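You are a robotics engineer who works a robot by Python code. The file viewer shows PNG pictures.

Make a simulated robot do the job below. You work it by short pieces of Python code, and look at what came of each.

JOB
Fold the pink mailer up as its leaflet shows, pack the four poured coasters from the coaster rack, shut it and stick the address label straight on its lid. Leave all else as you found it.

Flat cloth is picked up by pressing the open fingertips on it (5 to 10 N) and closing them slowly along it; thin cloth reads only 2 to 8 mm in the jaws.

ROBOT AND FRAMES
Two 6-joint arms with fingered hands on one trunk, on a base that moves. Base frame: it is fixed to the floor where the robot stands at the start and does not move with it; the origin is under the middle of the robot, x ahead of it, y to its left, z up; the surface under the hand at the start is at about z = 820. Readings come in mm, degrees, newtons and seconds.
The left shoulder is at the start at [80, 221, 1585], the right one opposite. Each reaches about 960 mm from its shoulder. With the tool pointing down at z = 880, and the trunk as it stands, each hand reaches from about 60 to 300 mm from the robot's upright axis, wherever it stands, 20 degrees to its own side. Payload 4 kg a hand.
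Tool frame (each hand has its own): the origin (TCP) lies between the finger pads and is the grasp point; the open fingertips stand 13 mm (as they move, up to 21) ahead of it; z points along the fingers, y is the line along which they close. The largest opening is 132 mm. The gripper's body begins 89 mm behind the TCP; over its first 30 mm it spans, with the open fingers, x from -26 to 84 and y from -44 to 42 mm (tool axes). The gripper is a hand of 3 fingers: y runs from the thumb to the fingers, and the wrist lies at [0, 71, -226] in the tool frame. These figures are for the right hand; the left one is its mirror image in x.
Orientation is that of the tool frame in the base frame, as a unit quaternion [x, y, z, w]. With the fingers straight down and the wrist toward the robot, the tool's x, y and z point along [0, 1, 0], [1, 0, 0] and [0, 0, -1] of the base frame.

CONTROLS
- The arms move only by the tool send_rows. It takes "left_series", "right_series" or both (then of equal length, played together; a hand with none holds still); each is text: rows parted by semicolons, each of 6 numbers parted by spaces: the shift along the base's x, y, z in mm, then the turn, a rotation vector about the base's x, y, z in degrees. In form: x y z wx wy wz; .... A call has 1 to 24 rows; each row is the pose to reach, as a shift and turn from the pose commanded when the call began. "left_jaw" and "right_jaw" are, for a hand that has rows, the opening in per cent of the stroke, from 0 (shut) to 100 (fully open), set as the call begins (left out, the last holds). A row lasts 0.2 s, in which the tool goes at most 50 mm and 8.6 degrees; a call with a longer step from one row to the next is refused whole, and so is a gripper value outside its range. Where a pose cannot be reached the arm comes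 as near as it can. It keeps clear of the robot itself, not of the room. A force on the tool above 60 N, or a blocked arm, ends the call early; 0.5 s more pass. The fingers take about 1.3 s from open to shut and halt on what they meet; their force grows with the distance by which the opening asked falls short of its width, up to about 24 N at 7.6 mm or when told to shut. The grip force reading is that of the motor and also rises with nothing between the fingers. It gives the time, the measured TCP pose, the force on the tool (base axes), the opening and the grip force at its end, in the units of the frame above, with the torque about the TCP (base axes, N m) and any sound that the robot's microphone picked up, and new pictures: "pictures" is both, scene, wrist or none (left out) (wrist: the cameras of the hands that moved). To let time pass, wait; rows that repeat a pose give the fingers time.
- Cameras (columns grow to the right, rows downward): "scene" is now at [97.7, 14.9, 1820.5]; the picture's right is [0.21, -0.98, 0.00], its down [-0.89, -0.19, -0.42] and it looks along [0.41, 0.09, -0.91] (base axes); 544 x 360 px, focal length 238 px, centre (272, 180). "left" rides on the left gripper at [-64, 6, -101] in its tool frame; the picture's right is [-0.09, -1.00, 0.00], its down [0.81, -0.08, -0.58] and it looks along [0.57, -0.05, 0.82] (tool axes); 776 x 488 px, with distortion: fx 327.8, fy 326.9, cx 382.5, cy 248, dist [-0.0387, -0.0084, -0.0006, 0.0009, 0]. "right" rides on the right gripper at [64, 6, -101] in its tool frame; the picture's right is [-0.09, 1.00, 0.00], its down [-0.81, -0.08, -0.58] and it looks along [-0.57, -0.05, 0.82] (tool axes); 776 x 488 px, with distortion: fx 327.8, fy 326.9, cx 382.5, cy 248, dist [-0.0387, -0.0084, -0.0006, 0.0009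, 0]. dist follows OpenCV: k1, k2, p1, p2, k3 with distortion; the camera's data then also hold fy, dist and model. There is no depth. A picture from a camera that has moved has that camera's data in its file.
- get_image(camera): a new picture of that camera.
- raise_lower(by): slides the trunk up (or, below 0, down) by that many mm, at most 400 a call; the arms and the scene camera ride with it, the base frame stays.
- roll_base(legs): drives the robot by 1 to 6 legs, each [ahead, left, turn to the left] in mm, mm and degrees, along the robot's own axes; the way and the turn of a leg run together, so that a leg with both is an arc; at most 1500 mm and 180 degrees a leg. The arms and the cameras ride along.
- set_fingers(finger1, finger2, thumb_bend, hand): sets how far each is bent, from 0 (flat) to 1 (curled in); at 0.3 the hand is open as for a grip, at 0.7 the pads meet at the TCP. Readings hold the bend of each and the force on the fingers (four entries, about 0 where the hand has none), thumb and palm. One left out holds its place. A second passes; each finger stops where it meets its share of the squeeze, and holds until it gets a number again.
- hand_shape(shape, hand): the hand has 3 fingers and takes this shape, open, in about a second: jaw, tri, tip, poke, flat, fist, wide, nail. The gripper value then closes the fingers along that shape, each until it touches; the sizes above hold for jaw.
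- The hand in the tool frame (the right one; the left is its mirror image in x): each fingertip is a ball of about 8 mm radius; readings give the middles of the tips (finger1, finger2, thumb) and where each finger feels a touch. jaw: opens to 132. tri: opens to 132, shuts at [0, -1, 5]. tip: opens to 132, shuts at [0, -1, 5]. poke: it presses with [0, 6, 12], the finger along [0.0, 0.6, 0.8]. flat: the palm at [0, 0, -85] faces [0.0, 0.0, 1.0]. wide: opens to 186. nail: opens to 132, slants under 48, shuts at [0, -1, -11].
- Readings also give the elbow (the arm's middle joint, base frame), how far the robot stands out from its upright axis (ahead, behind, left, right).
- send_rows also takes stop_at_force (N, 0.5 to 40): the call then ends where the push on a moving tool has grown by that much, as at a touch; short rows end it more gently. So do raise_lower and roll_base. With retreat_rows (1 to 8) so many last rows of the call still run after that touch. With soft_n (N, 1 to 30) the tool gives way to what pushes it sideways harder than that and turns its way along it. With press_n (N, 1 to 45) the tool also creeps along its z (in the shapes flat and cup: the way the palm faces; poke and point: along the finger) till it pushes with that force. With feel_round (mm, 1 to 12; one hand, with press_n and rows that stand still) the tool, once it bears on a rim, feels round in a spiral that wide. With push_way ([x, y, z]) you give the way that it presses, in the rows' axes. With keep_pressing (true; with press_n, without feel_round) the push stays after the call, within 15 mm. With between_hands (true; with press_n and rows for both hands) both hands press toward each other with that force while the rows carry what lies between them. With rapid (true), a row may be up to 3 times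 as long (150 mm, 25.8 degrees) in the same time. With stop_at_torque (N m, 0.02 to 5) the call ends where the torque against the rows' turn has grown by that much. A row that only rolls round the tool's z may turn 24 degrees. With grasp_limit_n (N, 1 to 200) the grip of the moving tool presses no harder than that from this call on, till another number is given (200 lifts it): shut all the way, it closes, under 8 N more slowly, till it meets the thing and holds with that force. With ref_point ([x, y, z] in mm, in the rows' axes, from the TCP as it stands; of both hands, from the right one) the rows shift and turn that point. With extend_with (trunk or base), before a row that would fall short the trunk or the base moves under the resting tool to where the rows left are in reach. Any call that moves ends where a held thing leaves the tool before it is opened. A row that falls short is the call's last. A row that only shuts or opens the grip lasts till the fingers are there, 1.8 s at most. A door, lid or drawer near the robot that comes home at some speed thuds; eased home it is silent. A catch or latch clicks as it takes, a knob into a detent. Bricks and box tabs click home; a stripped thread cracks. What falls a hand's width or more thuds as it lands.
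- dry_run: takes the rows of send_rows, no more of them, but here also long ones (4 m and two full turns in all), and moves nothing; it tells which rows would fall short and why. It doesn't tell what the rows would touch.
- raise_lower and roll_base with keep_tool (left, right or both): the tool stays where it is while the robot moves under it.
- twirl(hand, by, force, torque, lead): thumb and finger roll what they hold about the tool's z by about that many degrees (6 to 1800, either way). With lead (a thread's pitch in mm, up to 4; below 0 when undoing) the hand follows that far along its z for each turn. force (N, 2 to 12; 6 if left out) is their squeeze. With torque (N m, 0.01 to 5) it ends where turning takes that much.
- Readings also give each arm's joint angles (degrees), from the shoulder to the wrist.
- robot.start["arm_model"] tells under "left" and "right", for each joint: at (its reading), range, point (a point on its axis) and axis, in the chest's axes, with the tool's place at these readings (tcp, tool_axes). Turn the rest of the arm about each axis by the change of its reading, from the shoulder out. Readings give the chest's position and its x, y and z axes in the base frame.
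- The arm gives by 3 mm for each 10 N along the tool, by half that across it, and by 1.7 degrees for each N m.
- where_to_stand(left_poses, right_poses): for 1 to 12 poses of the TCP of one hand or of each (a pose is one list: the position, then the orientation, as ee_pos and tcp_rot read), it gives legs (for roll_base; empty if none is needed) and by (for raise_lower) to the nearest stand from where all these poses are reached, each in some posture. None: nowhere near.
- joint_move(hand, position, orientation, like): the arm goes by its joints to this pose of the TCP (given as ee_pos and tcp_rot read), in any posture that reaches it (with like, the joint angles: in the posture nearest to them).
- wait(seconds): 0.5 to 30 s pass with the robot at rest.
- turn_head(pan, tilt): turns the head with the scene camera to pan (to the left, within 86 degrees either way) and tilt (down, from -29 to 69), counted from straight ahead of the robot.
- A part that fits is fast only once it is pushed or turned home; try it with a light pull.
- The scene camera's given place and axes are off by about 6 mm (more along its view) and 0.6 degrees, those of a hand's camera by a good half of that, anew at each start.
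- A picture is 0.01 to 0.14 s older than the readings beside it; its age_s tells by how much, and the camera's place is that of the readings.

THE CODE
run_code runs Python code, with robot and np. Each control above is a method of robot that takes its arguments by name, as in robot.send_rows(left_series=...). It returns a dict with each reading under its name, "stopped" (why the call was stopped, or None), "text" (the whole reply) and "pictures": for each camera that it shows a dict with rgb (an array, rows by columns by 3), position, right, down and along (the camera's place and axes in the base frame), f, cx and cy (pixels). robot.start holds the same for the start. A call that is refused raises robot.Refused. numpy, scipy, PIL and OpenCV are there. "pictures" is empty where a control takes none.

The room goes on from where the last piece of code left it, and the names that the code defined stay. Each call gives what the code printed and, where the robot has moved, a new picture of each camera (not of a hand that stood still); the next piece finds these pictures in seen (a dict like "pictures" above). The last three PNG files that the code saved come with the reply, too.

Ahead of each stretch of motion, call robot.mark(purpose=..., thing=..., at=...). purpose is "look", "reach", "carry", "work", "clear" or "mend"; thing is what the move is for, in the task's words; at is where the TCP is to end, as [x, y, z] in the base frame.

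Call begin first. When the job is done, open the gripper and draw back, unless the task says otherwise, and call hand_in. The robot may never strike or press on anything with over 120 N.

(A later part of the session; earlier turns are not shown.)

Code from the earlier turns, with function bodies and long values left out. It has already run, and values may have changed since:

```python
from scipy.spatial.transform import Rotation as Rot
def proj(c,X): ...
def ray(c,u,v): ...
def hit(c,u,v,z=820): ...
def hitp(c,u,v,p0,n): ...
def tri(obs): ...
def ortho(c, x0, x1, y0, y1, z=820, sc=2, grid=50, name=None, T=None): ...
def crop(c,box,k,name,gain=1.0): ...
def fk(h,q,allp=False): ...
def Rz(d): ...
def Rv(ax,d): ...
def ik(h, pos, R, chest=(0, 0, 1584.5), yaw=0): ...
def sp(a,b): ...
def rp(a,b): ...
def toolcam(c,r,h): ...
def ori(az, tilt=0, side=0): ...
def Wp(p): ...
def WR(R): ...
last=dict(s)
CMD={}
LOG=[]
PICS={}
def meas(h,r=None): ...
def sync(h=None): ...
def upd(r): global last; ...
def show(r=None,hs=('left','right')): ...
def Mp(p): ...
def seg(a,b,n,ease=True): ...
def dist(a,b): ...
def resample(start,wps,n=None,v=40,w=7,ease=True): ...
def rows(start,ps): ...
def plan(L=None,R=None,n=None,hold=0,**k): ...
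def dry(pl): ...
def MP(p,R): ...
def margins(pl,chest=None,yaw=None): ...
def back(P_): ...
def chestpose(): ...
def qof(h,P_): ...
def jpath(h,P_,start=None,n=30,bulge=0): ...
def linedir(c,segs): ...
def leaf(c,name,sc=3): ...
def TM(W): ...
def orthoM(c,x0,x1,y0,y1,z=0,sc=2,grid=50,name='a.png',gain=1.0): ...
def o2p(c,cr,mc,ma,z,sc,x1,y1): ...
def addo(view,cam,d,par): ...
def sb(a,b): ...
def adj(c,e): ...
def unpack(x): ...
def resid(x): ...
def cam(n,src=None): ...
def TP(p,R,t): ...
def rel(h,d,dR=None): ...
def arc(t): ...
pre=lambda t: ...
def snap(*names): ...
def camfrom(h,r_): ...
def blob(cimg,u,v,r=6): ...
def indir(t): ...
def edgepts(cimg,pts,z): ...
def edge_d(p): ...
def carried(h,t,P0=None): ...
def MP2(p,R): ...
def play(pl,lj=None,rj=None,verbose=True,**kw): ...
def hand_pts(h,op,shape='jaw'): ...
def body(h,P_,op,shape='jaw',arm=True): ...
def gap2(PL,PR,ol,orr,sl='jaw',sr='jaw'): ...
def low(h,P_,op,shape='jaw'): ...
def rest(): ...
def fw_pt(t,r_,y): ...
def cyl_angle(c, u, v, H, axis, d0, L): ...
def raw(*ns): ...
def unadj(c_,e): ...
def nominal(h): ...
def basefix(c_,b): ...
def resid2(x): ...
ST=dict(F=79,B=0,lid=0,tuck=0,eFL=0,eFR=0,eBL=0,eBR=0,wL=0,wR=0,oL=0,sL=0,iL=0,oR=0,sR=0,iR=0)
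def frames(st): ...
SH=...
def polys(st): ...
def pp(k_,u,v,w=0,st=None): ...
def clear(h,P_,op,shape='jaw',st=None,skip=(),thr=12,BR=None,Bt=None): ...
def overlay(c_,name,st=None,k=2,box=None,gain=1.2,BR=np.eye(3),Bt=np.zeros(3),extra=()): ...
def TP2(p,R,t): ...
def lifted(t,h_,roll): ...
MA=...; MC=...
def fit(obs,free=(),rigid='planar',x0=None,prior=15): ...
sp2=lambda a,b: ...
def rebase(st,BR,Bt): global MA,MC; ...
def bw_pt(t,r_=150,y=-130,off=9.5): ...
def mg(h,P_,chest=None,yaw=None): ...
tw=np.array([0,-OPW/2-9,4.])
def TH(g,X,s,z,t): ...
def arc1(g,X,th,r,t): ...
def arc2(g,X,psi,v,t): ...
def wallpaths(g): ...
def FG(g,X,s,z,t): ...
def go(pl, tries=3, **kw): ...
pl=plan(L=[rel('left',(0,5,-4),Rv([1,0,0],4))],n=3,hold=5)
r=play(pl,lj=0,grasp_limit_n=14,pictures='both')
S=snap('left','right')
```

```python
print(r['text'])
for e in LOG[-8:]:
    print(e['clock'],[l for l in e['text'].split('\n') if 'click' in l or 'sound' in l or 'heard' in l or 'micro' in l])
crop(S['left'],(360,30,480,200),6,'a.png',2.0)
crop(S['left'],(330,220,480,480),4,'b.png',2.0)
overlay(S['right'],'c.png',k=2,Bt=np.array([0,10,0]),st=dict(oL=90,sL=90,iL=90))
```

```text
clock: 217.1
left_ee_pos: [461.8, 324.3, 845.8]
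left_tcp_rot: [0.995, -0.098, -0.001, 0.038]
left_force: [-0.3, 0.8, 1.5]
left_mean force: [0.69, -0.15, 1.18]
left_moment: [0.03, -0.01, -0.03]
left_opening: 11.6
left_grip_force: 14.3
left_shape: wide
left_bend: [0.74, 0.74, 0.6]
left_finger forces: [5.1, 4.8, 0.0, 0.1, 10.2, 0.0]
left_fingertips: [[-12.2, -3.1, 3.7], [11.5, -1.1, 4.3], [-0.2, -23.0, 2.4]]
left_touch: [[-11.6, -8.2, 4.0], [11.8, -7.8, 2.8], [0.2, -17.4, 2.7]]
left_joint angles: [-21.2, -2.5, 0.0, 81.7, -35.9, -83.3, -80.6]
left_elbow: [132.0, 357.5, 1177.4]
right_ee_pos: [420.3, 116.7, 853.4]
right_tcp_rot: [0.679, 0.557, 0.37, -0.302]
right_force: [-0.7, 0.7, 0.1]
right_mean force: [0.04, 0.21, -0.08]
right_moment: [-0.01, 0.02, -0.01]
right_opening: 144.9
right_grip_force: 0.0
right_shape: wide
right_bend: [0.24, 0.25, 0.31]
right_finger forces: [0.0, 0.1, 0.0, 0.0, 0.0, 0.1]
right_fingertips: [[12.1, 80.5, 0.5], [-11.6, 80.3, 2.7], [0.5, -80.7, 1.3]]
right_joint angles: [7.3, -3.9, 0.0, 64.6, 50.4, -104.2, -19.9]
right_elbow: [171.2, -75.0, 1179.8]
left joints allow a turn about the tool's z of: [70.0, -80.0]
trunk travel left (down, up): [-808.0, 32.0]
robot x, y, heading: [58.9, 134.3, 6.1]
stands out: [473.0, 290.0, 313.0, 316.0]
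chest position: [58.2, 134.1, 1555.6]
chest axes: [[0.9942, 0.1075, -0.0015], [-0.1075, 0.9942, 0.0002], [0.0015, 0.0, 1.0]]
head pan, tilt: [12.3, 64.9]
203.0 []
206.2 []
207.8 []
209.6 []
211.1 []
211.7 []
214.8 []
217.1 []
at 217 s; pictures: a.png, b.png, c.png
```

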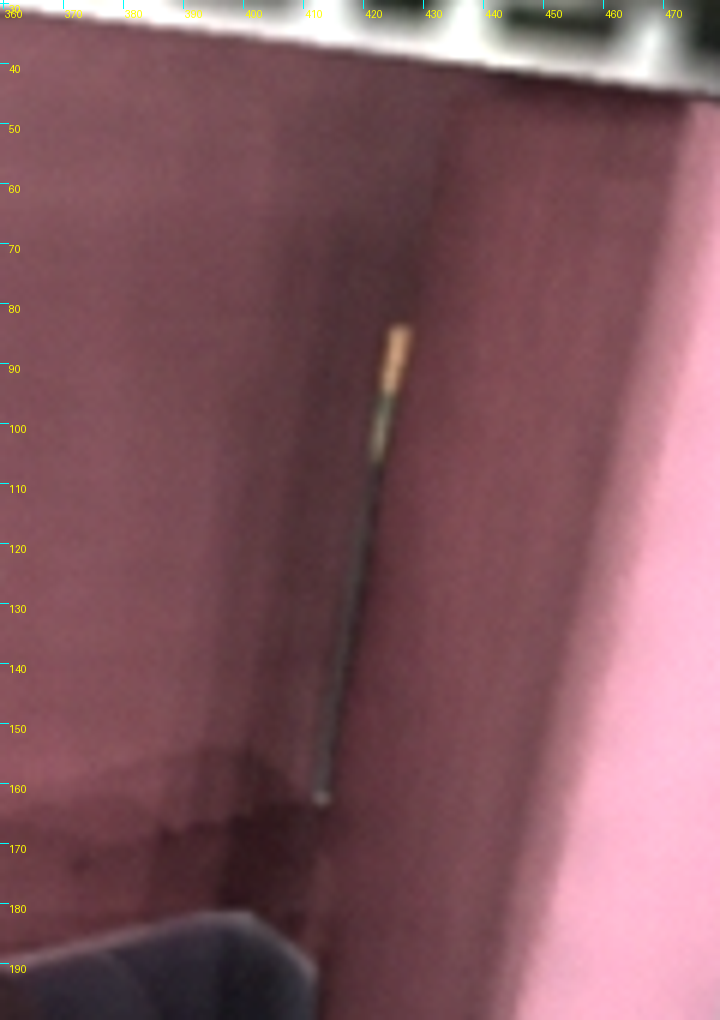

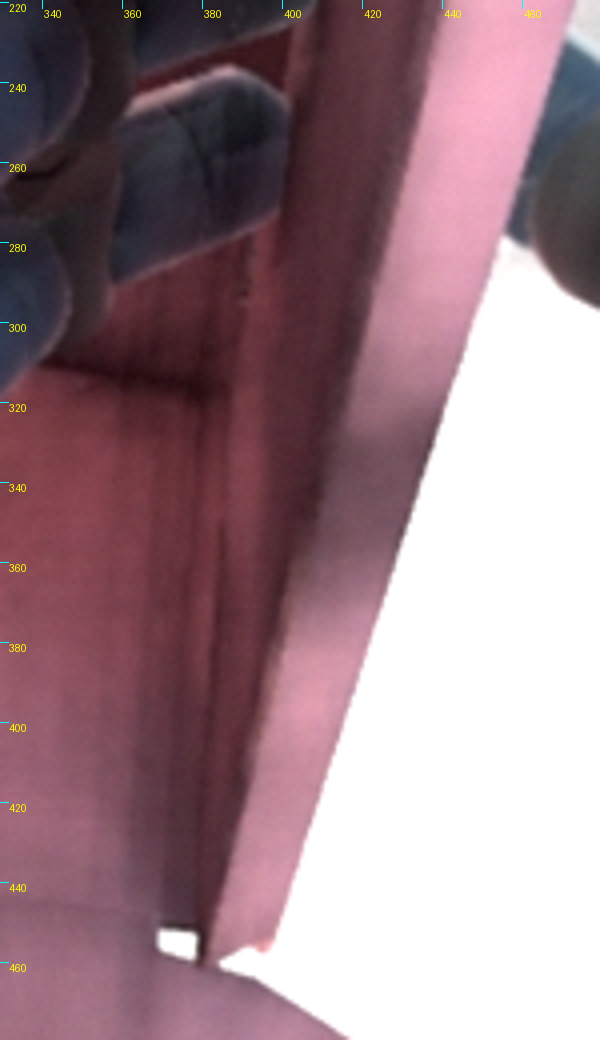

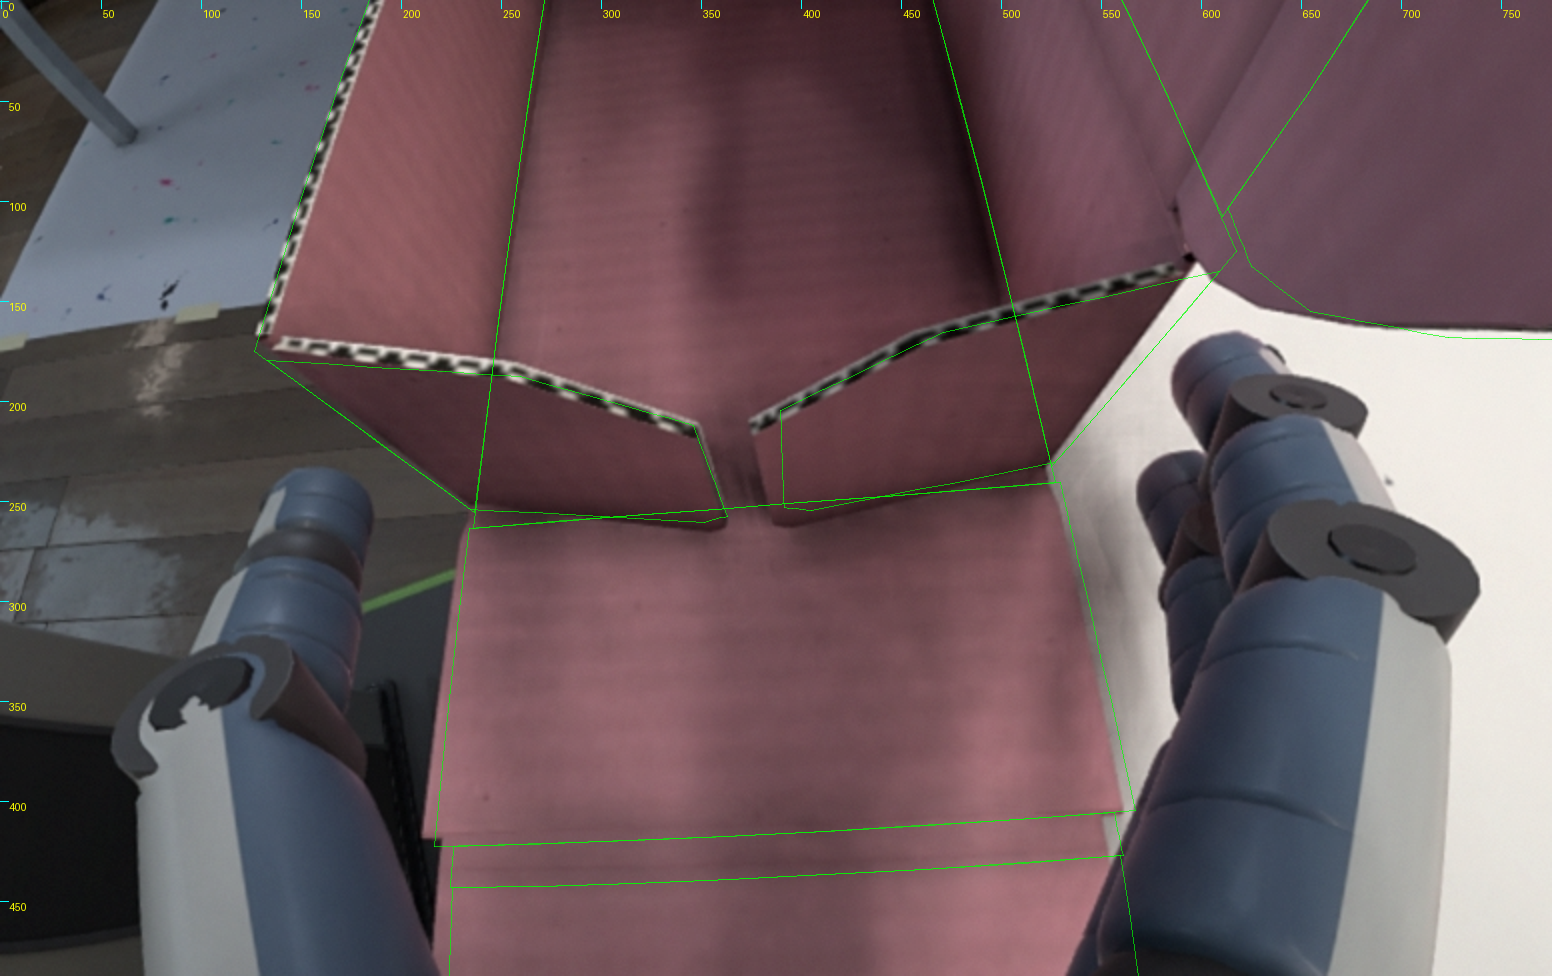

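```python
crop(S['left'],(455,0,555,80),10,'a.png',1.6)
crop(S['left'],(355,420,425,480),14,'b.png',1.6)
c=S['left']
print([Mp(hit(c,*px,MC[2]+2)).round(1) for px in ((424.5,84),(412,163),(1,199),(24,243))])
```

```text
[array([-48.8, 112.1,   2. ]), array([-20.7, 111.9,   2. ]), array([ 18.9, -89.2,   2. ]), array([ 46., -90.,   2.])]
at 217 s; pictures: a.png, b.png
```

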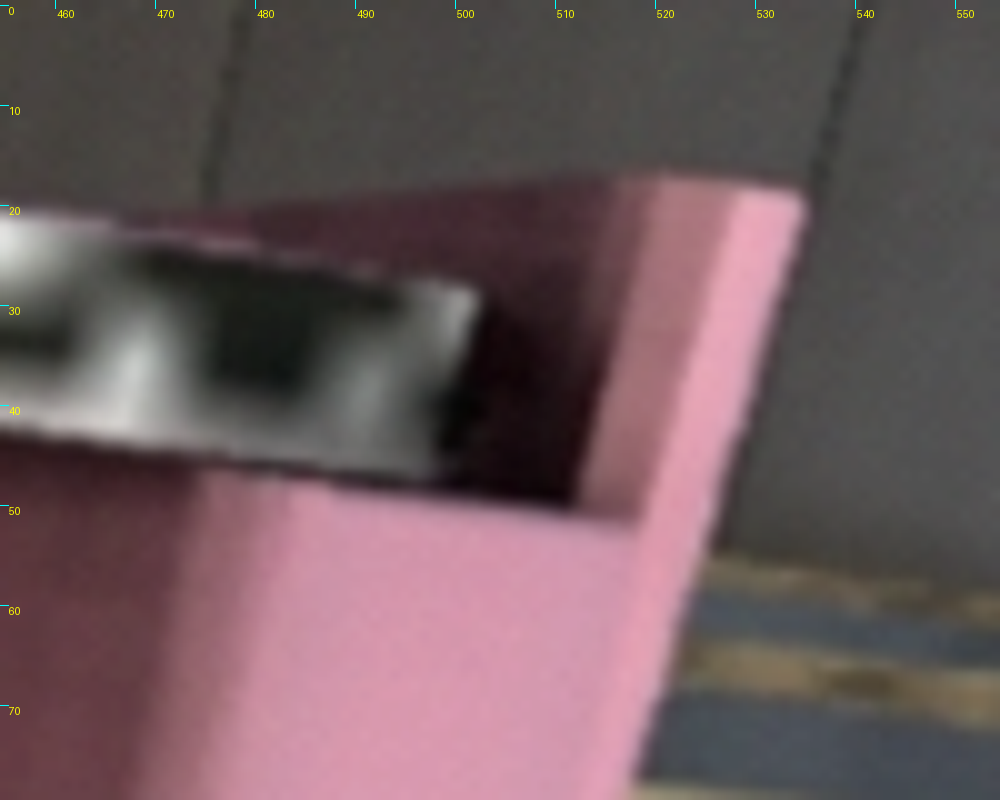

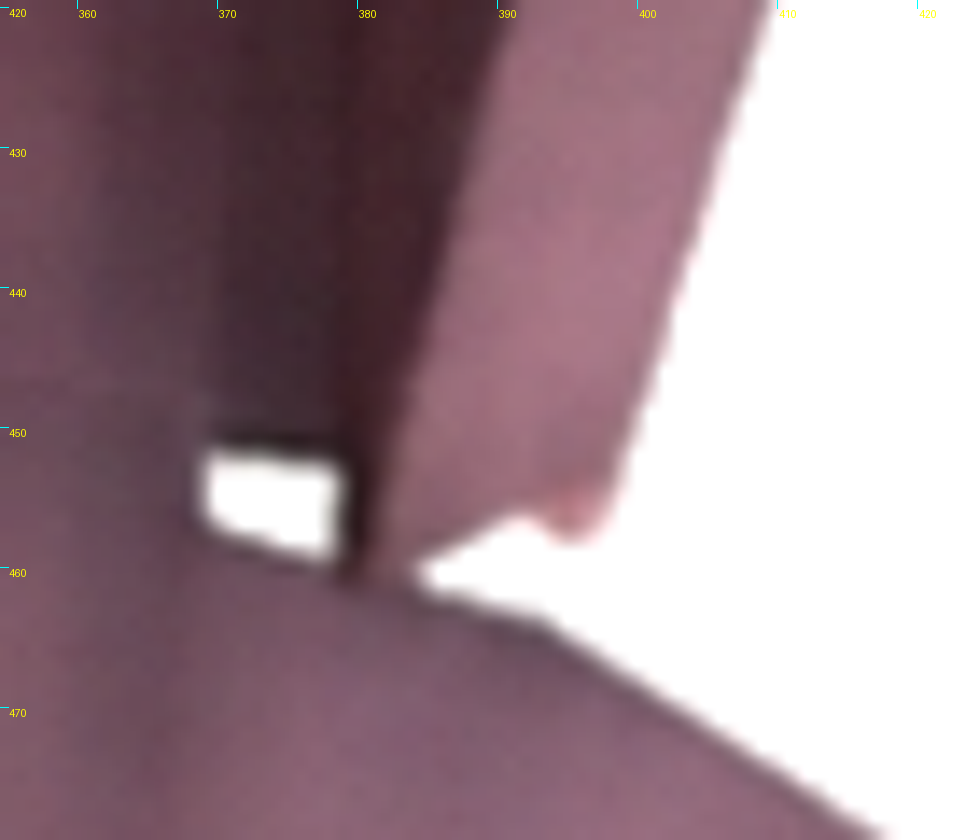

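```python
def hitX(c,px,X):
    o=Mp(c['position']);d=Mp(hit(c,*px,MC[2]))-o;return o+d*(X-o[0])/d[0]
for px in ((391.5,456),(384.3,460.3),(381,461)): print(hitX(c,px,64.5).round(1))
print(hitX(c,(396,458),68.5).round(1),hitX(c,(379,452.5),68.5).round(1))
for z in (69,72,75): print(z,[Mp(hit(c,*px,MC[2]+z)).round(1) for px in ((535,20),(520,17),(518.5,52),(483,48),(475,47),(502,28))])
```

```text
[ 64.5 117.   71.1]
[ 64.5 114.5  72.9]
[ 64.5 113.3  73.3]
[ 68.5 119.1  70. ] [ 68.5 112.6  68.8]
69 [array([-67.6, 122.4,  69. ]), array([-67.7, 120.2,  69. ]), array([-63.5, 121.3,  69. ]), array([-63.4, 116.1,  69. ]), array([-63.4, 114.9,  69. ]), array([-66.1, 118.1,  69. ])]
72 [array([-67.5, 121.4,  72. ]), array([-67.6, 119.4,  72. ]), array([-63.5, 120.4,  72. ]), array([-63.5, 115.5,  72. ]), array([-63.5, 114.4,  72. ]), array([-66.1, 117.4,  72. ])]
75 [array([-67.3, 120.5,  75. ]), array([-67.4, 118.6,  75. ]), array([-63.6, 119.6,  75. ]), array([-63.5, 115. ,  75. ]), array([-63.5, 113.9,  75. ]), array([-66. , 116.8,  75. ])]
at 217 s; pictures: none, as the robot has not moved
```

```python
S=snap('left','right','scene');PICS['pinch']=S
cl,cr=S['left'],S['right']
obs=[(cl,'floor',(101,-49,1),(424.5,84)),(cl,'floor',(101,-21,1),(412,163)),(cl,'floor',(-102,21,1),(1,199)),(cl,'floor',(-102,49,1),(24,243)),(cl,'oL',(-68.5,68,-1),(535,20)),(cl,'oL',(68.5,68,-1),(397,457)),
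 (cr,'oR',(-68.5,68,1),(211,418)),(cr,'oR',(68.5,68,1),(562,405)),(cr,'F',(-105,67.5),(132,167)),(cr,'B',(-105,69),(594,129))]
ST.update(oL=90,sL=57,iL=122,F=90,B=90)
st_,BR,Bt=fit(obs,free=('oL','F','B'),x0=[0,10,0]);rebase(st_,BR,Bt)
show(last)
print('edge X at Y=-240,0,240',[round(-43-float(edge_d(Wp((-43,y,0)))),1) for y in (-240,0,240)])
```

```text
fit [-0.4 11.  -0.7] {'oL': 89.6, 'F': 92.4, 'B': 91.9} res [1.3 0.9 1.7 1.1 0.3 1.9 0.6 0.3 1.8 1.9]
[443.  232.7 822.3] -12.038018696777185
t 217.1 stopped: None
  left W [461.8 324.3 845.8] M [-0.7 93.5 23.5] err [-0.1  0.  -0.7] 0.5deg F [-0.5  0.7  1.5] open 11.6 grip 14.3 [5.1, 4.8, 0.0, 0.1, 10.2, 0.0]
     tipsM [array([-12.9,  96.2,  19.5]), array([10.8, 94.5, 19.2]), array([ -1.2, 116.3,  19.4])] q [-21.  -2.   0.  82. -36. -83. -81.]
  right W [420.3 116.7 853.4] M [   2.  -118.2   31.1] err [-0.1  0.   0.3] 0.2deg F [-0.8  0.5  0.1] open 144.9 grip 0.0 [0.0, 0.1, 0.0, 0.0, 0.0, 0.1]
     tipsM [array([  82.4, -110.2,   41.2]), array([  82.4, -121.2,   20.1]), array([ -78.7, -117.8,   30.6])] q [   7.   -4.    0.   65.   50. -104.  -20.]
   ["left joints allow a turn about the tool's z of: [70.0, -80.0]"]
edge X at Y=-240,0,240 [-39.5, -42.6, -45.8]
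at 217 s; pictures: none, as the robot has not moved
```

```python
import time
def pdist(Q,st=None,skip=()):
    # distance of points Q (mailer frame) to each panel (bounding rectangles, wings/ears by polygon)
    out={}
    for k_,(o,a,d,n) in FR.items():
        if k_ in skip: continue
        u=(Q-o)@a;v=(Q-o)@d;w=(Q-o)@n;cn=np.array(SH[k_]);lo,hi=cn.min(0),cn.max(0)
        e=np.hypot(np.maximum(0,np.maximum(lo[0]-u,u-hi[0])),np.maximum(0,np.maximum(lo[1]-v,v-hi[1])))
        out[k_]=np.hypot(e,w)-1
    return out
FR=frames(ST)
WL,rL,tL=body('left',meas('left'),10)
QL=(WL-MC)@Rz(MA)
rng=np.random.default_rng(0);res=[]
t0=time.time()
def score(Xc,az,tl,sd,op,dig,dXL=0):
    R=ori(az,tl,sd)
    tip=np.array([0,-op/2-9,4.]) if dig==0 else np.array([12*dig,op/2+8,5.])
    P_=TP((Xc,104.5,81.5),R,tip);m=mg('right',P_)
    if m is None or m<4: return None
    W,r_,tg=body('right',P_,op);Q=(W-MC)@Rz(MA)
    g=(np.linalg.norm(Q[:,None]-(QL+[dXL,0,0])[None],axis=2)-r_[:,None]-rL[None]).min()
    D=pdist(Q);far=np.linalg.norm(Q-[Xc,104.5,81.5],axis=1)>12
    c=min(((d-r_)[far] if k_ in('oL','sL','iL','eFL','eBL') else d-r_).min()+(4 if k_ in('oL','sL','iL','eFL','eBL') else 0) for k_,d in D.items())
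    return min(g,c),g,c,m
while time.time()-t0<40:
    x=(rng.uniform(-58,58),rng.uniform(-30,130),rng.uniform(0,85),rng.uniform(-30,70),rng.choice([0,30,60,100,132]),rng.choice([0,0,1,-1]))
    s=score(*x)
    if s: res.append((s,x))
res.sort(key=lambda e:-e[0][0]);print(len(res))
for s,x in res[:25]: print(np.round(s),np.round(x))
```

```text
6844
[10. 12. 10. 42.] [-32.  66.  83. -22. 132.   0.]
[ 9. 11.  9. 56.] [-52. 103.  73. -23. 100.   0.]
[ 8. 10.  8. 35.] [-47.  37.  76.   3. 100.   1.]
[ 8.  8.  9. 33.] [-46.  23.  58.  -7. 132.   1.]
[ 8. 16.  8. 54.] [-54.  95.  83. -20. 100.   0.]
[ 7.  7.  7. 37.] [-53.  39.  54.  -6. 132.   1.]
[ 7.  7.  7. 50.] [-55.  45.  50.  21. 132.   1.]
[ 6. 12.  6. 29.] [-52.  30.  79.   1. 100.  -1.]
[ 6.  6.  8. 46.] [-51.  -1.  56.  61. 132.   0.]
[ 6.  8.  6. 26.] [-53.  -3.  72.  49. 132.   0.]
[ 6.  6.  7. 33.] [-41.  15.  62.  27. 132.  -1.]
[6. 6. 7. 6.] [-29.  -4.  62.  68. 132.   0.]
[ 6.  6.  9. 52.] [-52.  98.  68. -24. 132.   0.]
[ 6.  6. 13. 54.] [-45.  99.  69. -26. 132.   0.]
[ 6. 14.  6. 32.] [-47.  37.  84.   9. 100.  -1.]
[ 6.  9.  6. 23.] [-48.  -2.  64.  37. 132.  -1.]
[ 5.  5.  8. 29.] [-51.  21.  70. -18. 100.   1.]
[ 5. 13.  5. 30.] [-40.  16.  69.   5. 132.  -1.]
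[ 5.  9.  5. 33.] [-56.  38.  80.  27. 100.  -1.]
[ 5. 10.  5. 13.] [-44.  12.  69.  60. 100.   0.]
[ 5.  7.  5. 14.] [-35.   6.  66.  60. 100.   0.]
[ 5.  5.  7. 10.] [-49. -17.  61.  57. 132.   0.]
[ 5. 14.  5. 29.] [-47.  15.  69.   4. 132.  -1.]
[ 5. 10.  5. 31.] [-41.  25.  71. -14. 132.   1.]
[ 5.  5.  5. 20.] [-33.  -2.  63.  41. 132.  -1.]
at 217 s; pictures: none, as the robot has not moved
```

```python
ST.update(eFR=78,eBR=76,eFL=90,eBL=90,lid=2.5);FR=frames(ST)
pc=Mp(meas('left')[0]+meas('left')[1]@[0,-12.6,3]);print(pc)
def leanL(a):
    p,R=CMD['left'];Rr=Rz(MA)@Rv([0,1,0],-a)@Rz(-MA);c=Wp(pc+[0,0,0]);return (c+Rr@(p-c),Rr@R)
LL=leanL(24);print(Mp(LL[0]),mg('left',LL),clear('left',LL,10,skip=('oL','iL','sL','eFL','eBL')))
for Xc,az,tl in ((18,80,53),(15,75,53),(20,72,53),(12,80,55)):
    P_=TP((Xc,109,84),ori(az,tl,0),tw);print(Xc,az,tl,mg('right',P_),gap2(LL,P_,10,24),clear('right',P_,24,thr=25))
PP=TP((18,109,90),ori(76,53,0),tw)
Ra=[MP((0,-165,40),ori(0,6,54))]
Rb=[MP((-8,-172,70),ori(12,18,46)),MP((-15,-150,112),ori(40,36,28)),MP((-12,-80,122),ori(66,50,8)),MP((0,10,116),ori(76,53,0)),PP]
pa=resample(CMD['right'],Ra,n=3);pb=resample(Ra[-1],Rb)
margins({'right':pa+pb});print(len(pb))
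for a in pa: print(Mp(a[0]).round(),clear('right',a,145,'wide'))
for i,a in enumerate(pb): print(Mp(a[0]).round(),clear('right',a,max(24,145-20*i),'wide',thr=15),gap2(LL,a,10,24)[0])
```

```text
[ -0.9 105.9  19.6]
[-2.6 93.5 23.9] 50 {'floor': (5, 'f_dist')}
18 80 53 42 (-27, 'wrist', 'cam') {'lid': (16, 'f_mid'), 'tuck': (7, 'wrist'), 'eBL': (15, 't_dist'), 'wL': (15, 'f_mid'), 'oL': (6, 't_dist'), 'sL': (2, 't_dist'), 'iL': (2, 't_dist')}
15 75 53 42 (-34, 'wrist', 'cam') {'lid': (19, 'f_mid'), 'tuck': (20, 'wrist'), 'eBL': (16, 't_dist'), 'wL': (17, 'f_dist'), 'oL': (6, 't_dist'), 'sL': (2, 't_dist'), 'iL': (2, 't_dist')}
20 72 53 42 (-35, 'wrist', 'cam') {'lid': (14, 'f_mid'), 'tuck': (21, 'wrist'), 'eBL': (15, 't_dist'), 'wL': (12, 'f_dist'), 'oL': (6, 't_dist'), 'sL': (2, 't_dist'), 'iL': (2, 't_dist')}
12 80 55 44 (-26, 'wrist', 'cam') {'lid': (22, 'f_mid'), 'tuck': (13, 'wrist'), 'eBL': (18, 't_dist'), 'wL': (22, 'f_mid'), 'oL': (6, 't_dist'), 'sL': (2, 't_dist'), 'iL': (2, 't_dist')}
right [10, 10, 9, 9, 10, 11, 12, 13, 15, 17, 22, 26, 30, 33, 36, 38, 39, 39, 40, 41]
17
[   1. -132.   34.] {}
[   1. -151.   37.] {}
[  -0. -165.   40.] {}
[  -3. -167.   50.] {} 197
[  -6. -170.   63.] {} 190
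[  -9. -170.   74.] {'wR': (10, 'f_dist')} 181
[ -10. -165.   83.] {'wR': (8, 'f_dist')} 170
[ -12. -160.   93.] {'wR': (14, 'f_dist')} 160
[ -14. -154.  104.] {'wR': (14, 'f_dist')} 150
[ -15. -146.  113.] {} 140
[ -14. -129.  115.] {} 128
[ -13. -111.  118.] {} 116
[-13. -94. 120.] {} 106
[-11. -74. 122.] {} 88
[ -6. -33. 119.] {} 61
[ -1.   5. 116.] {} 30
[  6.  40. 114.] {} 11
[ 11.  70. 112.] {} -7
[ 16.  96. 111.] {} -22
[ 20. 118. 109.] {'wL': (14, 'f_dist'), 'oL': (12, 't_dist'), 'sL': (8, 't_dist'), 'iL': (8, 't_dist')} -36
at 217 s; pictures: none, as the robot has not moved
```

```python
def leanL(a,dt=0):
    p,R=CMD['left'];Rr=Rz(MA)@Rv([0,1,0],-a)@Rv([1,0,0],-dt)@Rz(-MA);c=Wp(pc);return (c+Rr@(p-c),Rr@R)
out=[]
for a,dt in ((0,0),(0,10),(12,10),(24,0),(24,10),(32,10)):
    LL=leanL(a,dt);WL,rL,tL=body('left',LL,10);QL=(WL-MC)@Rz(MA)
    res=[];t0=time.time()
    while time.time()-t0<9:
        x=(rng.uniform(-44,45),rng.uniform(55,110),rng.uniform(50,85),rng.uniform(-30,30),rng.choice([24,24,60,132]),0)
        s=score(*x)
        if s: res.append((s,x))
    res.sort(key=lambda e:-e[0][0]);print(a,dt,mg('left',LL),Mp(LL[0]+LL[1]@[0,71,-226]).round(),clear('left',LL,10,skip=('oL','eFL','eBL'),thr=8))
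    for s,x in res[:5]: print('   ',np.round(s),np.round(x))
```

```text
0 0 32 [ -0.  38. 255.] {'tuck': (0, 'wrist'), 'iL': (-4, 't_dist')}
    [12. 13. 12. 46.] [-39.  81.  79. -28. 132.   0.]
    [10. 10. 12. 44.] [-43.  81.  77. -30. 132.   0.]
    [10. 10. 12. 49.] [-33.  82.  76. -24. 132.   0.]
    [ 9.  9. 10. 43.] [-25.  61.  80. -17. 132.   0.]
    [ 8.  8. 12. 52.] [-34.  88.  80. -30. 132.   0.]
0 10 35 [ -0.  80. 263.] {'tuck': (-1, 'wrist'), 'iL': (-4, 't_dist')}
    [10. 17. 10. 38.] [-43.  61.  80. -22. 132.   0.]
    [ 8.  8. 12. 46.] [-31.  76.  75. -24. 132.   0.]
    [ 7.  7. 11. 40.] [-28.  70.  71. -28. 132.   0.]
    [ 7.  7. 12. 49.] [-43.  78.  79. -19. 132.   0.]
    [ 6.  6. 11. 53.] [-39.  94.  85. -25. 132.   0.]
12 10 47 [-51.  80. 258.] {'iL': (-4, 't_dist')}
    [ 2.  2.  8. 62.] [ 41.  84.  81. -13.  60.   0.]
    [ 1.  1.  2. 52.] [ 41.  77.  58. -12.  24.   0.]
    [ 1.  2.  1. 63.] [ 45.  87.  78. -18.  24.   0.]
    [ 1.  2.  1. 46.] [32. 79. 56. -2. 24.  0.]
    [ 0.  7.  0. 45.] [40. 81. 53. -8. 24.  0.]
24 0 50 [-96.  38. 235.] {'floor': (5, 'f_dist'), 'iL': (-4, 't_dist')}
    [11. 11. 11. 59.] [ 45.  86.  84. -20. 132.   0.]
    [ 9.  9.  9. 56.] [ 38.  92.  56. -19.  24.   0.]
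    [ 9. 11.  9. 54.] [ 30.  93.  57. -14.  24.   0.]
    [ 9. 12.  9. 62.] [ 39.  89.  73. -20.  60.   0.]
    [ 8.  9.  8. 62.] [ 36.  91.  60. -22.  24.   0.]
24 10 49 [-99.  80. 242.] {'iL': (-4, 't_dist')}
    [12. 20. 12. 59.] [ 33.  83.  83. -11. 132.   0.]
    [11. 13. 11. 48.] [ 39.  91.  52. -17.  60.   0.]
    [11. 13. 11. 51.] [ 36.  93.  55. -17.  60.   0.]
    [10. 12. 10. 60.] [ 41.  93.  59. -22.  60.   0.]
    [ 9.  9. 11. 58.] [ 28.  78.  84. -14. 132.   0.]
32 10 46 [-129.   80.  226.] {'floor': (8, 'f_dist'), 'F': (4, 'f_prox'), 'iL': (-4, 't_dist')}
    [14. 18. 14. 56.] [ 34. 102.  58. -23. 132.   0.]
    [13. 16. 13. 59.] [ 29.  85.  70.  -9. 132.   0.]
    [12. 27. 12. 60.] [ 28.  88.  77. -10. 132.   0.]
    [12. 34. 12. 60.] [ 41.  85.  78. -18. 132.   0.]
    [12. 26. 12. 59.] [ 43.  87.  81. -25. 132.   0.]
at 217 s; pictures: none, as the robot has not moved
```

```python
WL,rL,tL=body('left',meas('left'),10);QL=(WL-MC)@Rz(MA)
def score2(Xc,az,tl,sd,op):
    R=ori(az,tl,sd);tip=np.array([0,-op/2-9,4.]);worst=(99,)
    for dy,dz in ((0,0),(0,6),(-25,8),(-60,10)):
        P_=TP((Xc,107+dy,82.5+dz),R,tip);m=mg('right',P_)
        if m is None or m<8: return None
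        W,r_,tg=body('right',P_,op);Q=(W-MC)@Rz(MA)
        DD=np.linalg.norm(Q[:,None]-QL[None],axis=2)-r_[:,None]-rL[None];i,j=np.unravel_index(DD.argmin(),DD.shape)
        D=pdist(Q,skip=('oL','sL','iL','eFL','eBL'));k_=min(D,key=lambda k:(D[k]-r_).min());c=(D[k_]-r_).min()
        worst=min(worst,(DD.min(),tg[i],tL[j],dy),(c+4,k_,'',dy),key=lambda e:e[0])
    return worst,m
res=[];t0=time.time()
while time.time()-t0<40:
    x=(rng.uniform(-43,-25),rng.uniform(55,100),rng.uniform(72,92),rng.uniform(-42,-8),132)
    s=score2(*x)
    if s: res.append((s,x))
res.sort(key=lambda e:-e[0][0][0])
for s,x in res[:12]: print(round(s[0][0],1),s[0][1:],s[1],np.round(x))
```

```text
12.3 ('t_dist', 'f_prox', -25) 44 [-43.  88.  89. -39. 132.]
11.8 ('t_mid', 'cam', 0) 44 [-43.  83.  88. -35. 132.]
11.7 ('t_dist', 'f_prox', -25) 44 [-41.  84.  88. -40. 132.]
11.3 ('t_dist', 'f_prox', -25) 44 [-41.  83.  88. -35. 132.]
11.3 ('t_mid', 'cam', 0) 44 [-42.  78.  89. -39. 132.]
11.0 ('t_mid', 'cam', 0) 44 [-42.  77.  90. -37. 132.]
10.7 ('t_dist', 'f_prox', -60) 42 [-38.  76.  90. -40. 132.]
10.6 ('t_mid', 'cam', 0) 44 [-41.  87.  83. -38. 132.]
10.5 ('t_dist', 'f_prox', -25) 44 [-41.  89.  86. -39. 132.]
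10.4 ('f_dist', 'arm', -60) 44 [-42.  87.  88. -34. 132.]
10.3 ('t_mid', 'cam', 0) 44 [-42.  88.  83. -36. 132.]
10.2 ('t_mid', 'cam', 0) 39 [-38.  73.  89. -40. 132.]
at 217 s; pictures: none, as the robot has not moved
```

```python
RP=ori(83,87,-35);tO=np.array([0,-80.7,1.3])   # present opening 145
def slerp(A_,B_,f): return Rot.from_rotvec(Rot.from_matrix(B_@A_.T).as_rotvec()*f).as_matrix()@A_
Rs=ori(0,0,57)
way=[MP((0,-160,42),slerp(Rs,RP,.05)),MP((-14,-185,85),slerp(Rs,RP,.25)),MP((-35,-175,135),slerp(Rs,RP,.5)),MP((-58,-125,178),slerp(Rs,RP,.78)),TP((-38,-20,98),RP,tO),TP((-41,60,92),RP,tO),TP((-41,108,89),RP,tO)]
pb=resample(CMD['right'],way);margins({'right':pb});print(len(pb))
for a in pb: print(Mp(a[0]).round(),clear('right',a,145,'wide',thr=14),gap2(meas('left'),a,10,145))
```

```text
right [9, 7, 7, 8, 9, 11, 13, 17, 21, 26, 32, 31, 29, 27, 26, 26, 28, 31, 34, 38, 43, 46, 47, 46]
24
[   1. -138.   36.] {} (178, 'f_mid', 'f_dist')
[  -0. -160.   43.] {} (197, 'f_mid', 'f_dist')
[  -3. -165.   51.] {} (198, 'f_mid', 'f_dist')
[  -6. -171.   60.] {'wR': (14, 'f_dist')} (201, 'f_mid', 'f_dist')
[  -9. -176.   70.] {'wR': (6, 'f_dist')} (197, 'wrist', 'f_dist')
[ -13. -183.   81.] {'wR': (-1, 'f_dist')} (188, 'wrist', 'f_dist')
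[ -17. -184.   92.] {'wR': (-1, 'f_dist')} (177, 'wrist', 'f_dist')
[ -22. -181.  103.] {'wR': (4, 'f_dist')} (163, 'wrist', 'f_dist')
[ -27. -179.  115.] {'wR': (5, 'f_dist')} (152, 'wrist', 'f_dist')
[ -32. -177.  127.] {} (142, 'wrist', 'f_dist')
[ -37. -171.  138.] {} (133, 'wrist', 'f_dist')
[ -42. -160.  148.] {} (121, 'wrist', 'f_dist')
[ -47. -149.  158.] {} (112, 'wrist', 'f_dist')
[ -52. -138.  167.] {} (105, 'wrist', 'f_dist')
[ -57. -127.  176.] {} (99, 'arm', 'f_dist')
[ -64. -100.  175.] {} (77, 'arm', 'f_dist')
[-70. -71. 171.] {} (53, 'arm', 'f_dist')
[-76. -43. 168.] {} (36, 'arm', 'f_dist')
[-82. -17. 165.] {} (19, 'arm', 'f_dist')
[-84.  13. 162.] {} (2, 'arm', 'f_dist')
[-86.  44. 160.] {} (2, 'arm', 'f_dist')
[-87.  71. 158.] {} (7, 'arm', 'f_dist')
[-87.  96. 156.] {'sL': (12, 't_dist'), 'iL': (12, 't_dist')} (13, 'f_prox', 't_dist')
[-87. 117. 155.] {'oL': (10, 't_dist'), 'sL': (7, 't_dist'), 'iL': (7, 't_dist')} (9, 'cam', 't_mid')
at 217 s; pictures: none, as the robot has not moved
```

```python
def score3(Xc,az,tl,sd,op):
    R=ori(az,tl,sd);tip=np.array([0,-op/2-9,4.]);worst=(99,)
    for dy,dz in ((0,0),(0,6),(-25,6),(-50,6),(-80,6),(-110,8)):
        P_=TP((Xc,107+dy,82.5+dz),R,tip);m=mg('right',P_)
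        if m is None or m<8: return None
        W,r_,tg=body('right',P_,op);Q=(W-MC)@Rz(MA)
        DD=np.linalg.norm(Q[:,None]-QL[None],axis=2)-r_[:,None]-rL[None];i,j=np.unravel_index(DD.argmin(),DD.shape)
        D=pdist(Q,skip=('oL','sL','iL','eFL','eBL'));k_=min(D,key=lambda k:(D[k]-r_).min());c=(D[k_]-r_).min()
        worst=min(worst,(DD.min(),tg[i],tL[j],dy),(c+6,k_,'',dy),key=lambda e:e[0])
    return worst,m
from scipy.optimize import minimize
def best(lo,hi,T=14):
    res=[];t0=time.time();lo=np.array(lo,float);hi=np.array(hi,float)
    while time.time()-t0<T:
        if len(res)>150 and rng.random()<.8:
            b=max(res,key=lambda e:e[0][0][0])[1];x=np.clip(b+(hi-lo)*rng.normal(size=5)*.07,lo,hi)
        else: x=rng.uniform(lo,hi)
        s=score3(*x)
        if s: res.append((s,x))
    s,x=max(res,key=lambda e:e[0][0][0]);print(round(s[0][0],1),s[0][1:],s[1],np.round(x))
for a,dt in ((0,0),(0,8),(24,10),(30,10)):
    LL=leanL(a,dt);WL,rL,tL=body('left',LL,10);QL=(WL-MC)@Rz(MA);print(a,dt)
    if a==0: best((-44,50,60,-50,24),(-25,110,92,0,132))
    else: best((0,70,52,-30,24),(45,105,90,10,132))
```

```text
0 0
12.5 ('t_dist', 'f_prox', -50) 41 [-44.  83.  75. -39.  75.]
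0 8
14.5 ('t_dist', 'f_prox', -25) 40 [-44.  68.  84. -29. 122.]
24 10
21.1 ('t_mid', 'f_mid', 0) 48 [ 37.  82.  79. -13. 116.]
30 10
26.4 ('t_mid', 'f_mid', 0) 46 [ 34.  85.  80. -18. 132.]
at 217 s; pictures: none, as the robot has not moved
```

```python
RP=ori(83,75,-38);t75=np.array([0,-46.3,4.])
w0=MP((0,-162,40),slerp(Rs,RP,.04))
way=[MP((-16,-180,78),slerp(Rs,RP,.25)),MP((-36,-165,118),slerp(Rs,RP,.55)),MP((-58,-110,140),slerp(Rs,RP,.85)),TP((-43,-30,94),RP,t75),TP((-43,50,90),RP,t75),TP((-43,108,89),RP,t75)]
pa=resample(CMD['right'],[w0],n=3);pb=resample(w0,way);margins({'right':pa+pb});print(len(pb))
for i,a in enumerate(pb):
    op=max(75,145-18*i);print(Mp(a[0]).round(),clear('right',a,op,'wide',thr=14),gap2(meas('left'),a,10,op))
```

```text
right [9, 8, 6, 7, 8, 9, 10, 12, 16, 20, 25, 31, 33, 31, 29, 28, 27, 26, 29, 33, 37, 42, 46, 45, 44, 43]
23
[  -2. -165.   45.] {} (198, 'f_mid', 'f_dist')
[  -5. -168.   52.] {} (196, 'f_mid', 'f_dist')
[  -8. -171.   59.] {'wR': (13, 'f_dist')} (196, 'f_mid', 'f_dist')
[ -11. -175.   67.] {} (198, 'f_mid', 'f_dist')
[ -15. -179.   76.] {} (195, 'wrist', 'f_dist')
[ -19. -178.   83.] {} (186, 'wrist', 'f_dist')
[ -22. -175.   90.] {} (176, 'wrist', 'f_dist')
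[ -26. -172.   98.] {} (167, 'wrist', 'f_dist')
[ -30. -169.  106.] {} (159, 'wrist', 'f_dist')
[ -34. -166.  114.] {} (152, 'wrist', 'f_dist')
[ -39. -158.  121.] {} (142, 'wrist', 'f_dist')
[ -43. -147.  125.] {} (132, 'wrist', 'f_dist')
[ -48. -135.  130.] {} (123, 'wrist', 'f_dist')
[ -52. -124.  134.] {} (112, 'wrist', 'f_dist')
[ -57. -113.  139.] {} (103, 'wrist', 'f_dist')
[-61. -85. 137.] {} (86, 'wrist', 'f_dist')
[-66. -51. 134.] {} (68, 'arm', 'f_dist')
[-70. -20. 130.] {} (57, 'arm', 'f_dist')
[-70.  14. 128.] {} (46, 'f_prox', 't_dist')
[-70.  45. 127.] {} (21, 'f_prox', 't_dist')
[-70.  73. 126.] {'F': (13, 't_mid')} (11, 'f_prox', 't_dist')
[-70.  98. 125.] {'F': (13, 't_mid')} (12, 'f_prox', 't_dist')
[-70. 119. 125.] {'F': (13, 't_mid'), 'oL': (11, 't_dist'), 'sL': (6, 't_dist'), 'iL': (6, 't_dist')} (14, 'f_prox', 't_mid')
at 217 s; pictures: none, as the robot has not moved
```

```python
robot.mark(purpose='reach',thing='pink mailer: top of the left wall',at=list(way[-1][0]))
r=play({'right':pa})
if not r['stopped']:
    r=play({'right':pb},rj=40,grasp_limit_n=200,pictures='both');show(r,('left',))
S=snap('left','right')
overlay(S['left'],'a.png',k=2);overlay(S['right'],'b.png',k=2)
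```

```text
t 218.3 stopped: None
  right W [409.1  74.  863.6] M [  -0.1 -162.2   41.3] err [-0.1 -0.2  1.3] 0.3deg F [ 0.6 -0.4 -0.5] open 144.9 grip 0.0 [0.0, 0.1, 0.1, 0.0, 0.0, 0.0]
     tipsM [array([  79.1, -153.1,   58.1]), array([  81. , -164.2,   37.1]), array([ -80.4, -163. ,   34. ])] q [  16.   -8.    0.   72.   43. -109.  -26.]
   ["right joints allow a turn about the tool's z of: [200.0, -140.0]"]
t 223.6 stopped: None
  right W [401.  367.7 949.5] M [-69.2 123.3 127.2] err [1.5 3.6 2.1] 0.3deg F [-1.4 -0.2 -0.1] open 74.3 grip 0.0 [0.0, 0.0, 0.0, 0.1, 0.0, 0.0]
     tipsM [array([-102.7,  143.7,  153.5]), array([-83.8, 141.7, 167.8]), array([-42.9, 112.4,  91.6])] q [-64.  -9.   0.  83. -47. -43.  13.]
   ["right joints allow a turn about the tool's z of: [120.0, -120.0]"]
t 223.6 stopped: None
  left W [461.4 324.7 846. ] M [-1.2 93.8 23.7] err [-0.5  0.4 -0.5] 0.5deg F [2.  0.4 1.4] open 10.4 grip 13.8 [5.2, 5.5, 0.0, 0.0, 10.6, 0.1]
     tipsM [array([-13.2,  94.9,  18.6]), array([10. , 95.3, 19.8]), array([ -1.2, 116.4,  19.1])] q [-21.  -2.   0.  82. -36. -83. -81.]
   ["right joints allow a turn about the tool's z of: [120.0, -120.0]"]
at 224 s; pictures: scene, right, a.png, b.png
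```

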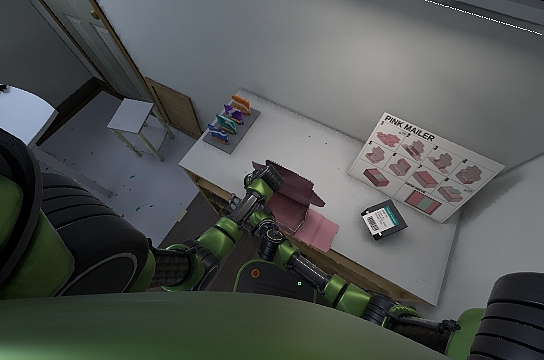

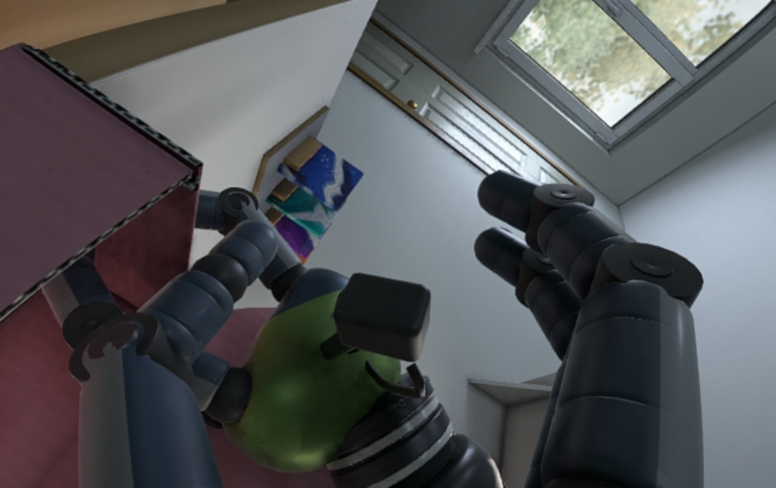

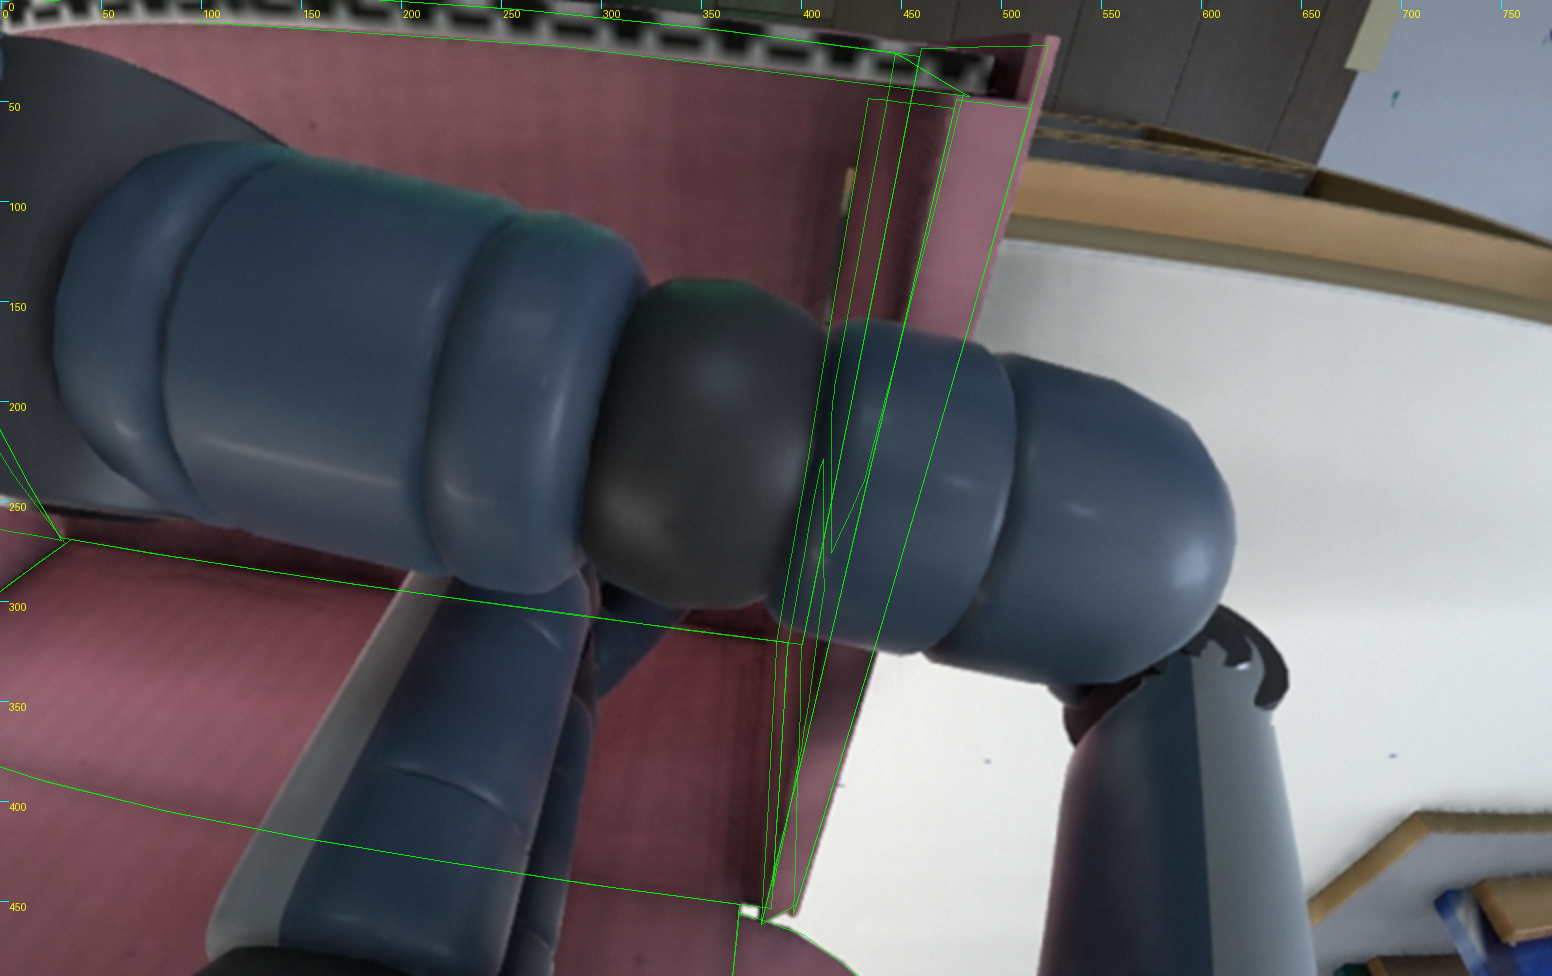

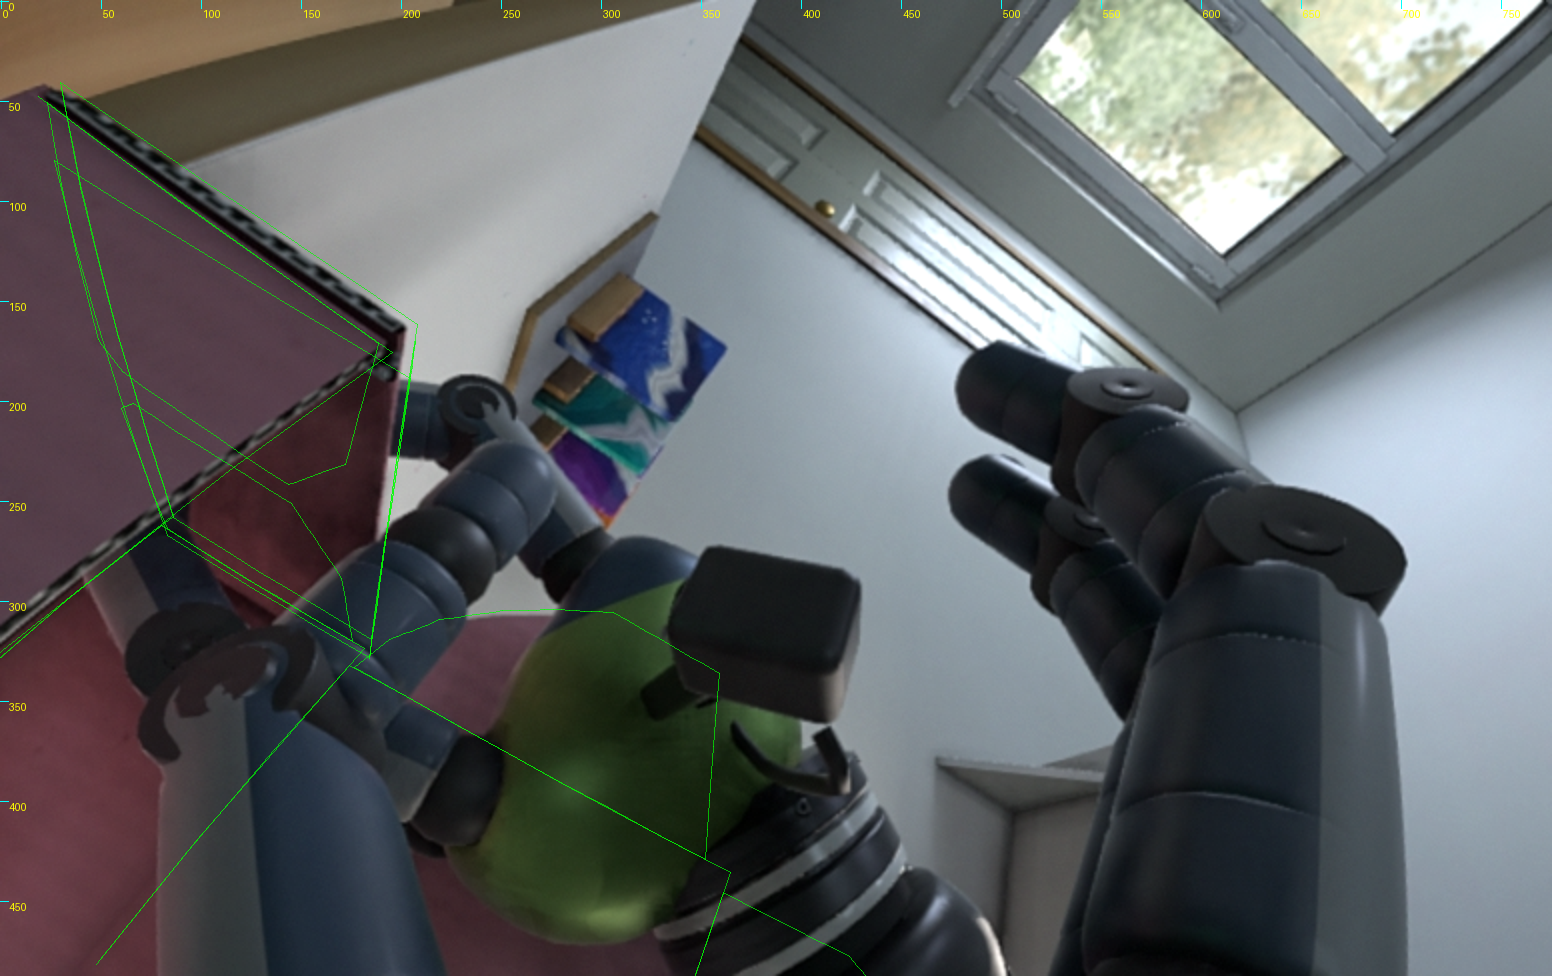

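```python
robot.mark(purpose='work',thing='pink mailer: press the left wall tabs into their slots',at=list(rel('right',(1,-2,-12))[0]))
pl=plan(R=[rel('right',(1,-2,-5))],n=2,hold=6)
r=play(pl,press_n=18,push_way=[0,0,-1],pictures='both');show(r,('left',));print(r.get('right_touch'))
S=snap('left','right');crop(S['left'],(440,0,560,100),8,'a.png',1.6);crop(S['right'],(100,100,300,300),5,'b.png',1.8)
```

```text
t 225.8 stopped: None
  right W [399.8 363.2 933.5] M [-69.5 118.7 111.2] err [-0.2  1.2  6.3] 1.1deg F [-1.  -2.4 21.1] open 70.8 grip 0.1 [0.0, 0.0, 0.2, 0.0, 22.0, 0.1]
     tipsM [array([-103.2,  139. ,  137.1]), array([-84.6, 137. , 151.6]), array([-44.3, 108.4,  78.3])] q [-64.  -8.   0.  79. -51. -41.  17.]
   ["right joints allow a turn about the tool's z of: [200.0, -120.0]"]
t 225.8 stopped: None
  left W [461.7 323.4 845.5] M [-0.6 92.6 23.2] err [-0.2 -0.9 -1. ] 0.2deg F [ 2.3  0.9 -0.2] open 9.9 grip 14.1 [4.1, 6.1, 0.0, 0.1, 11.5, 0.0]
     tipsM [array([-11.8,  94.4,  18.6]), array([11.6, 93.1, 18.8]), array([ -0.6, 115.2,  18.7])] q [-21.  -2.   0.  82. -36. -83. -81.]
   ["right joints allow a turn about the tool's z of: [200.0, -120.0]"]
[None, None, [5.4, -50.3, 2.0]]
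at 226 s; pictures: scene, right, a.png, b.png
```

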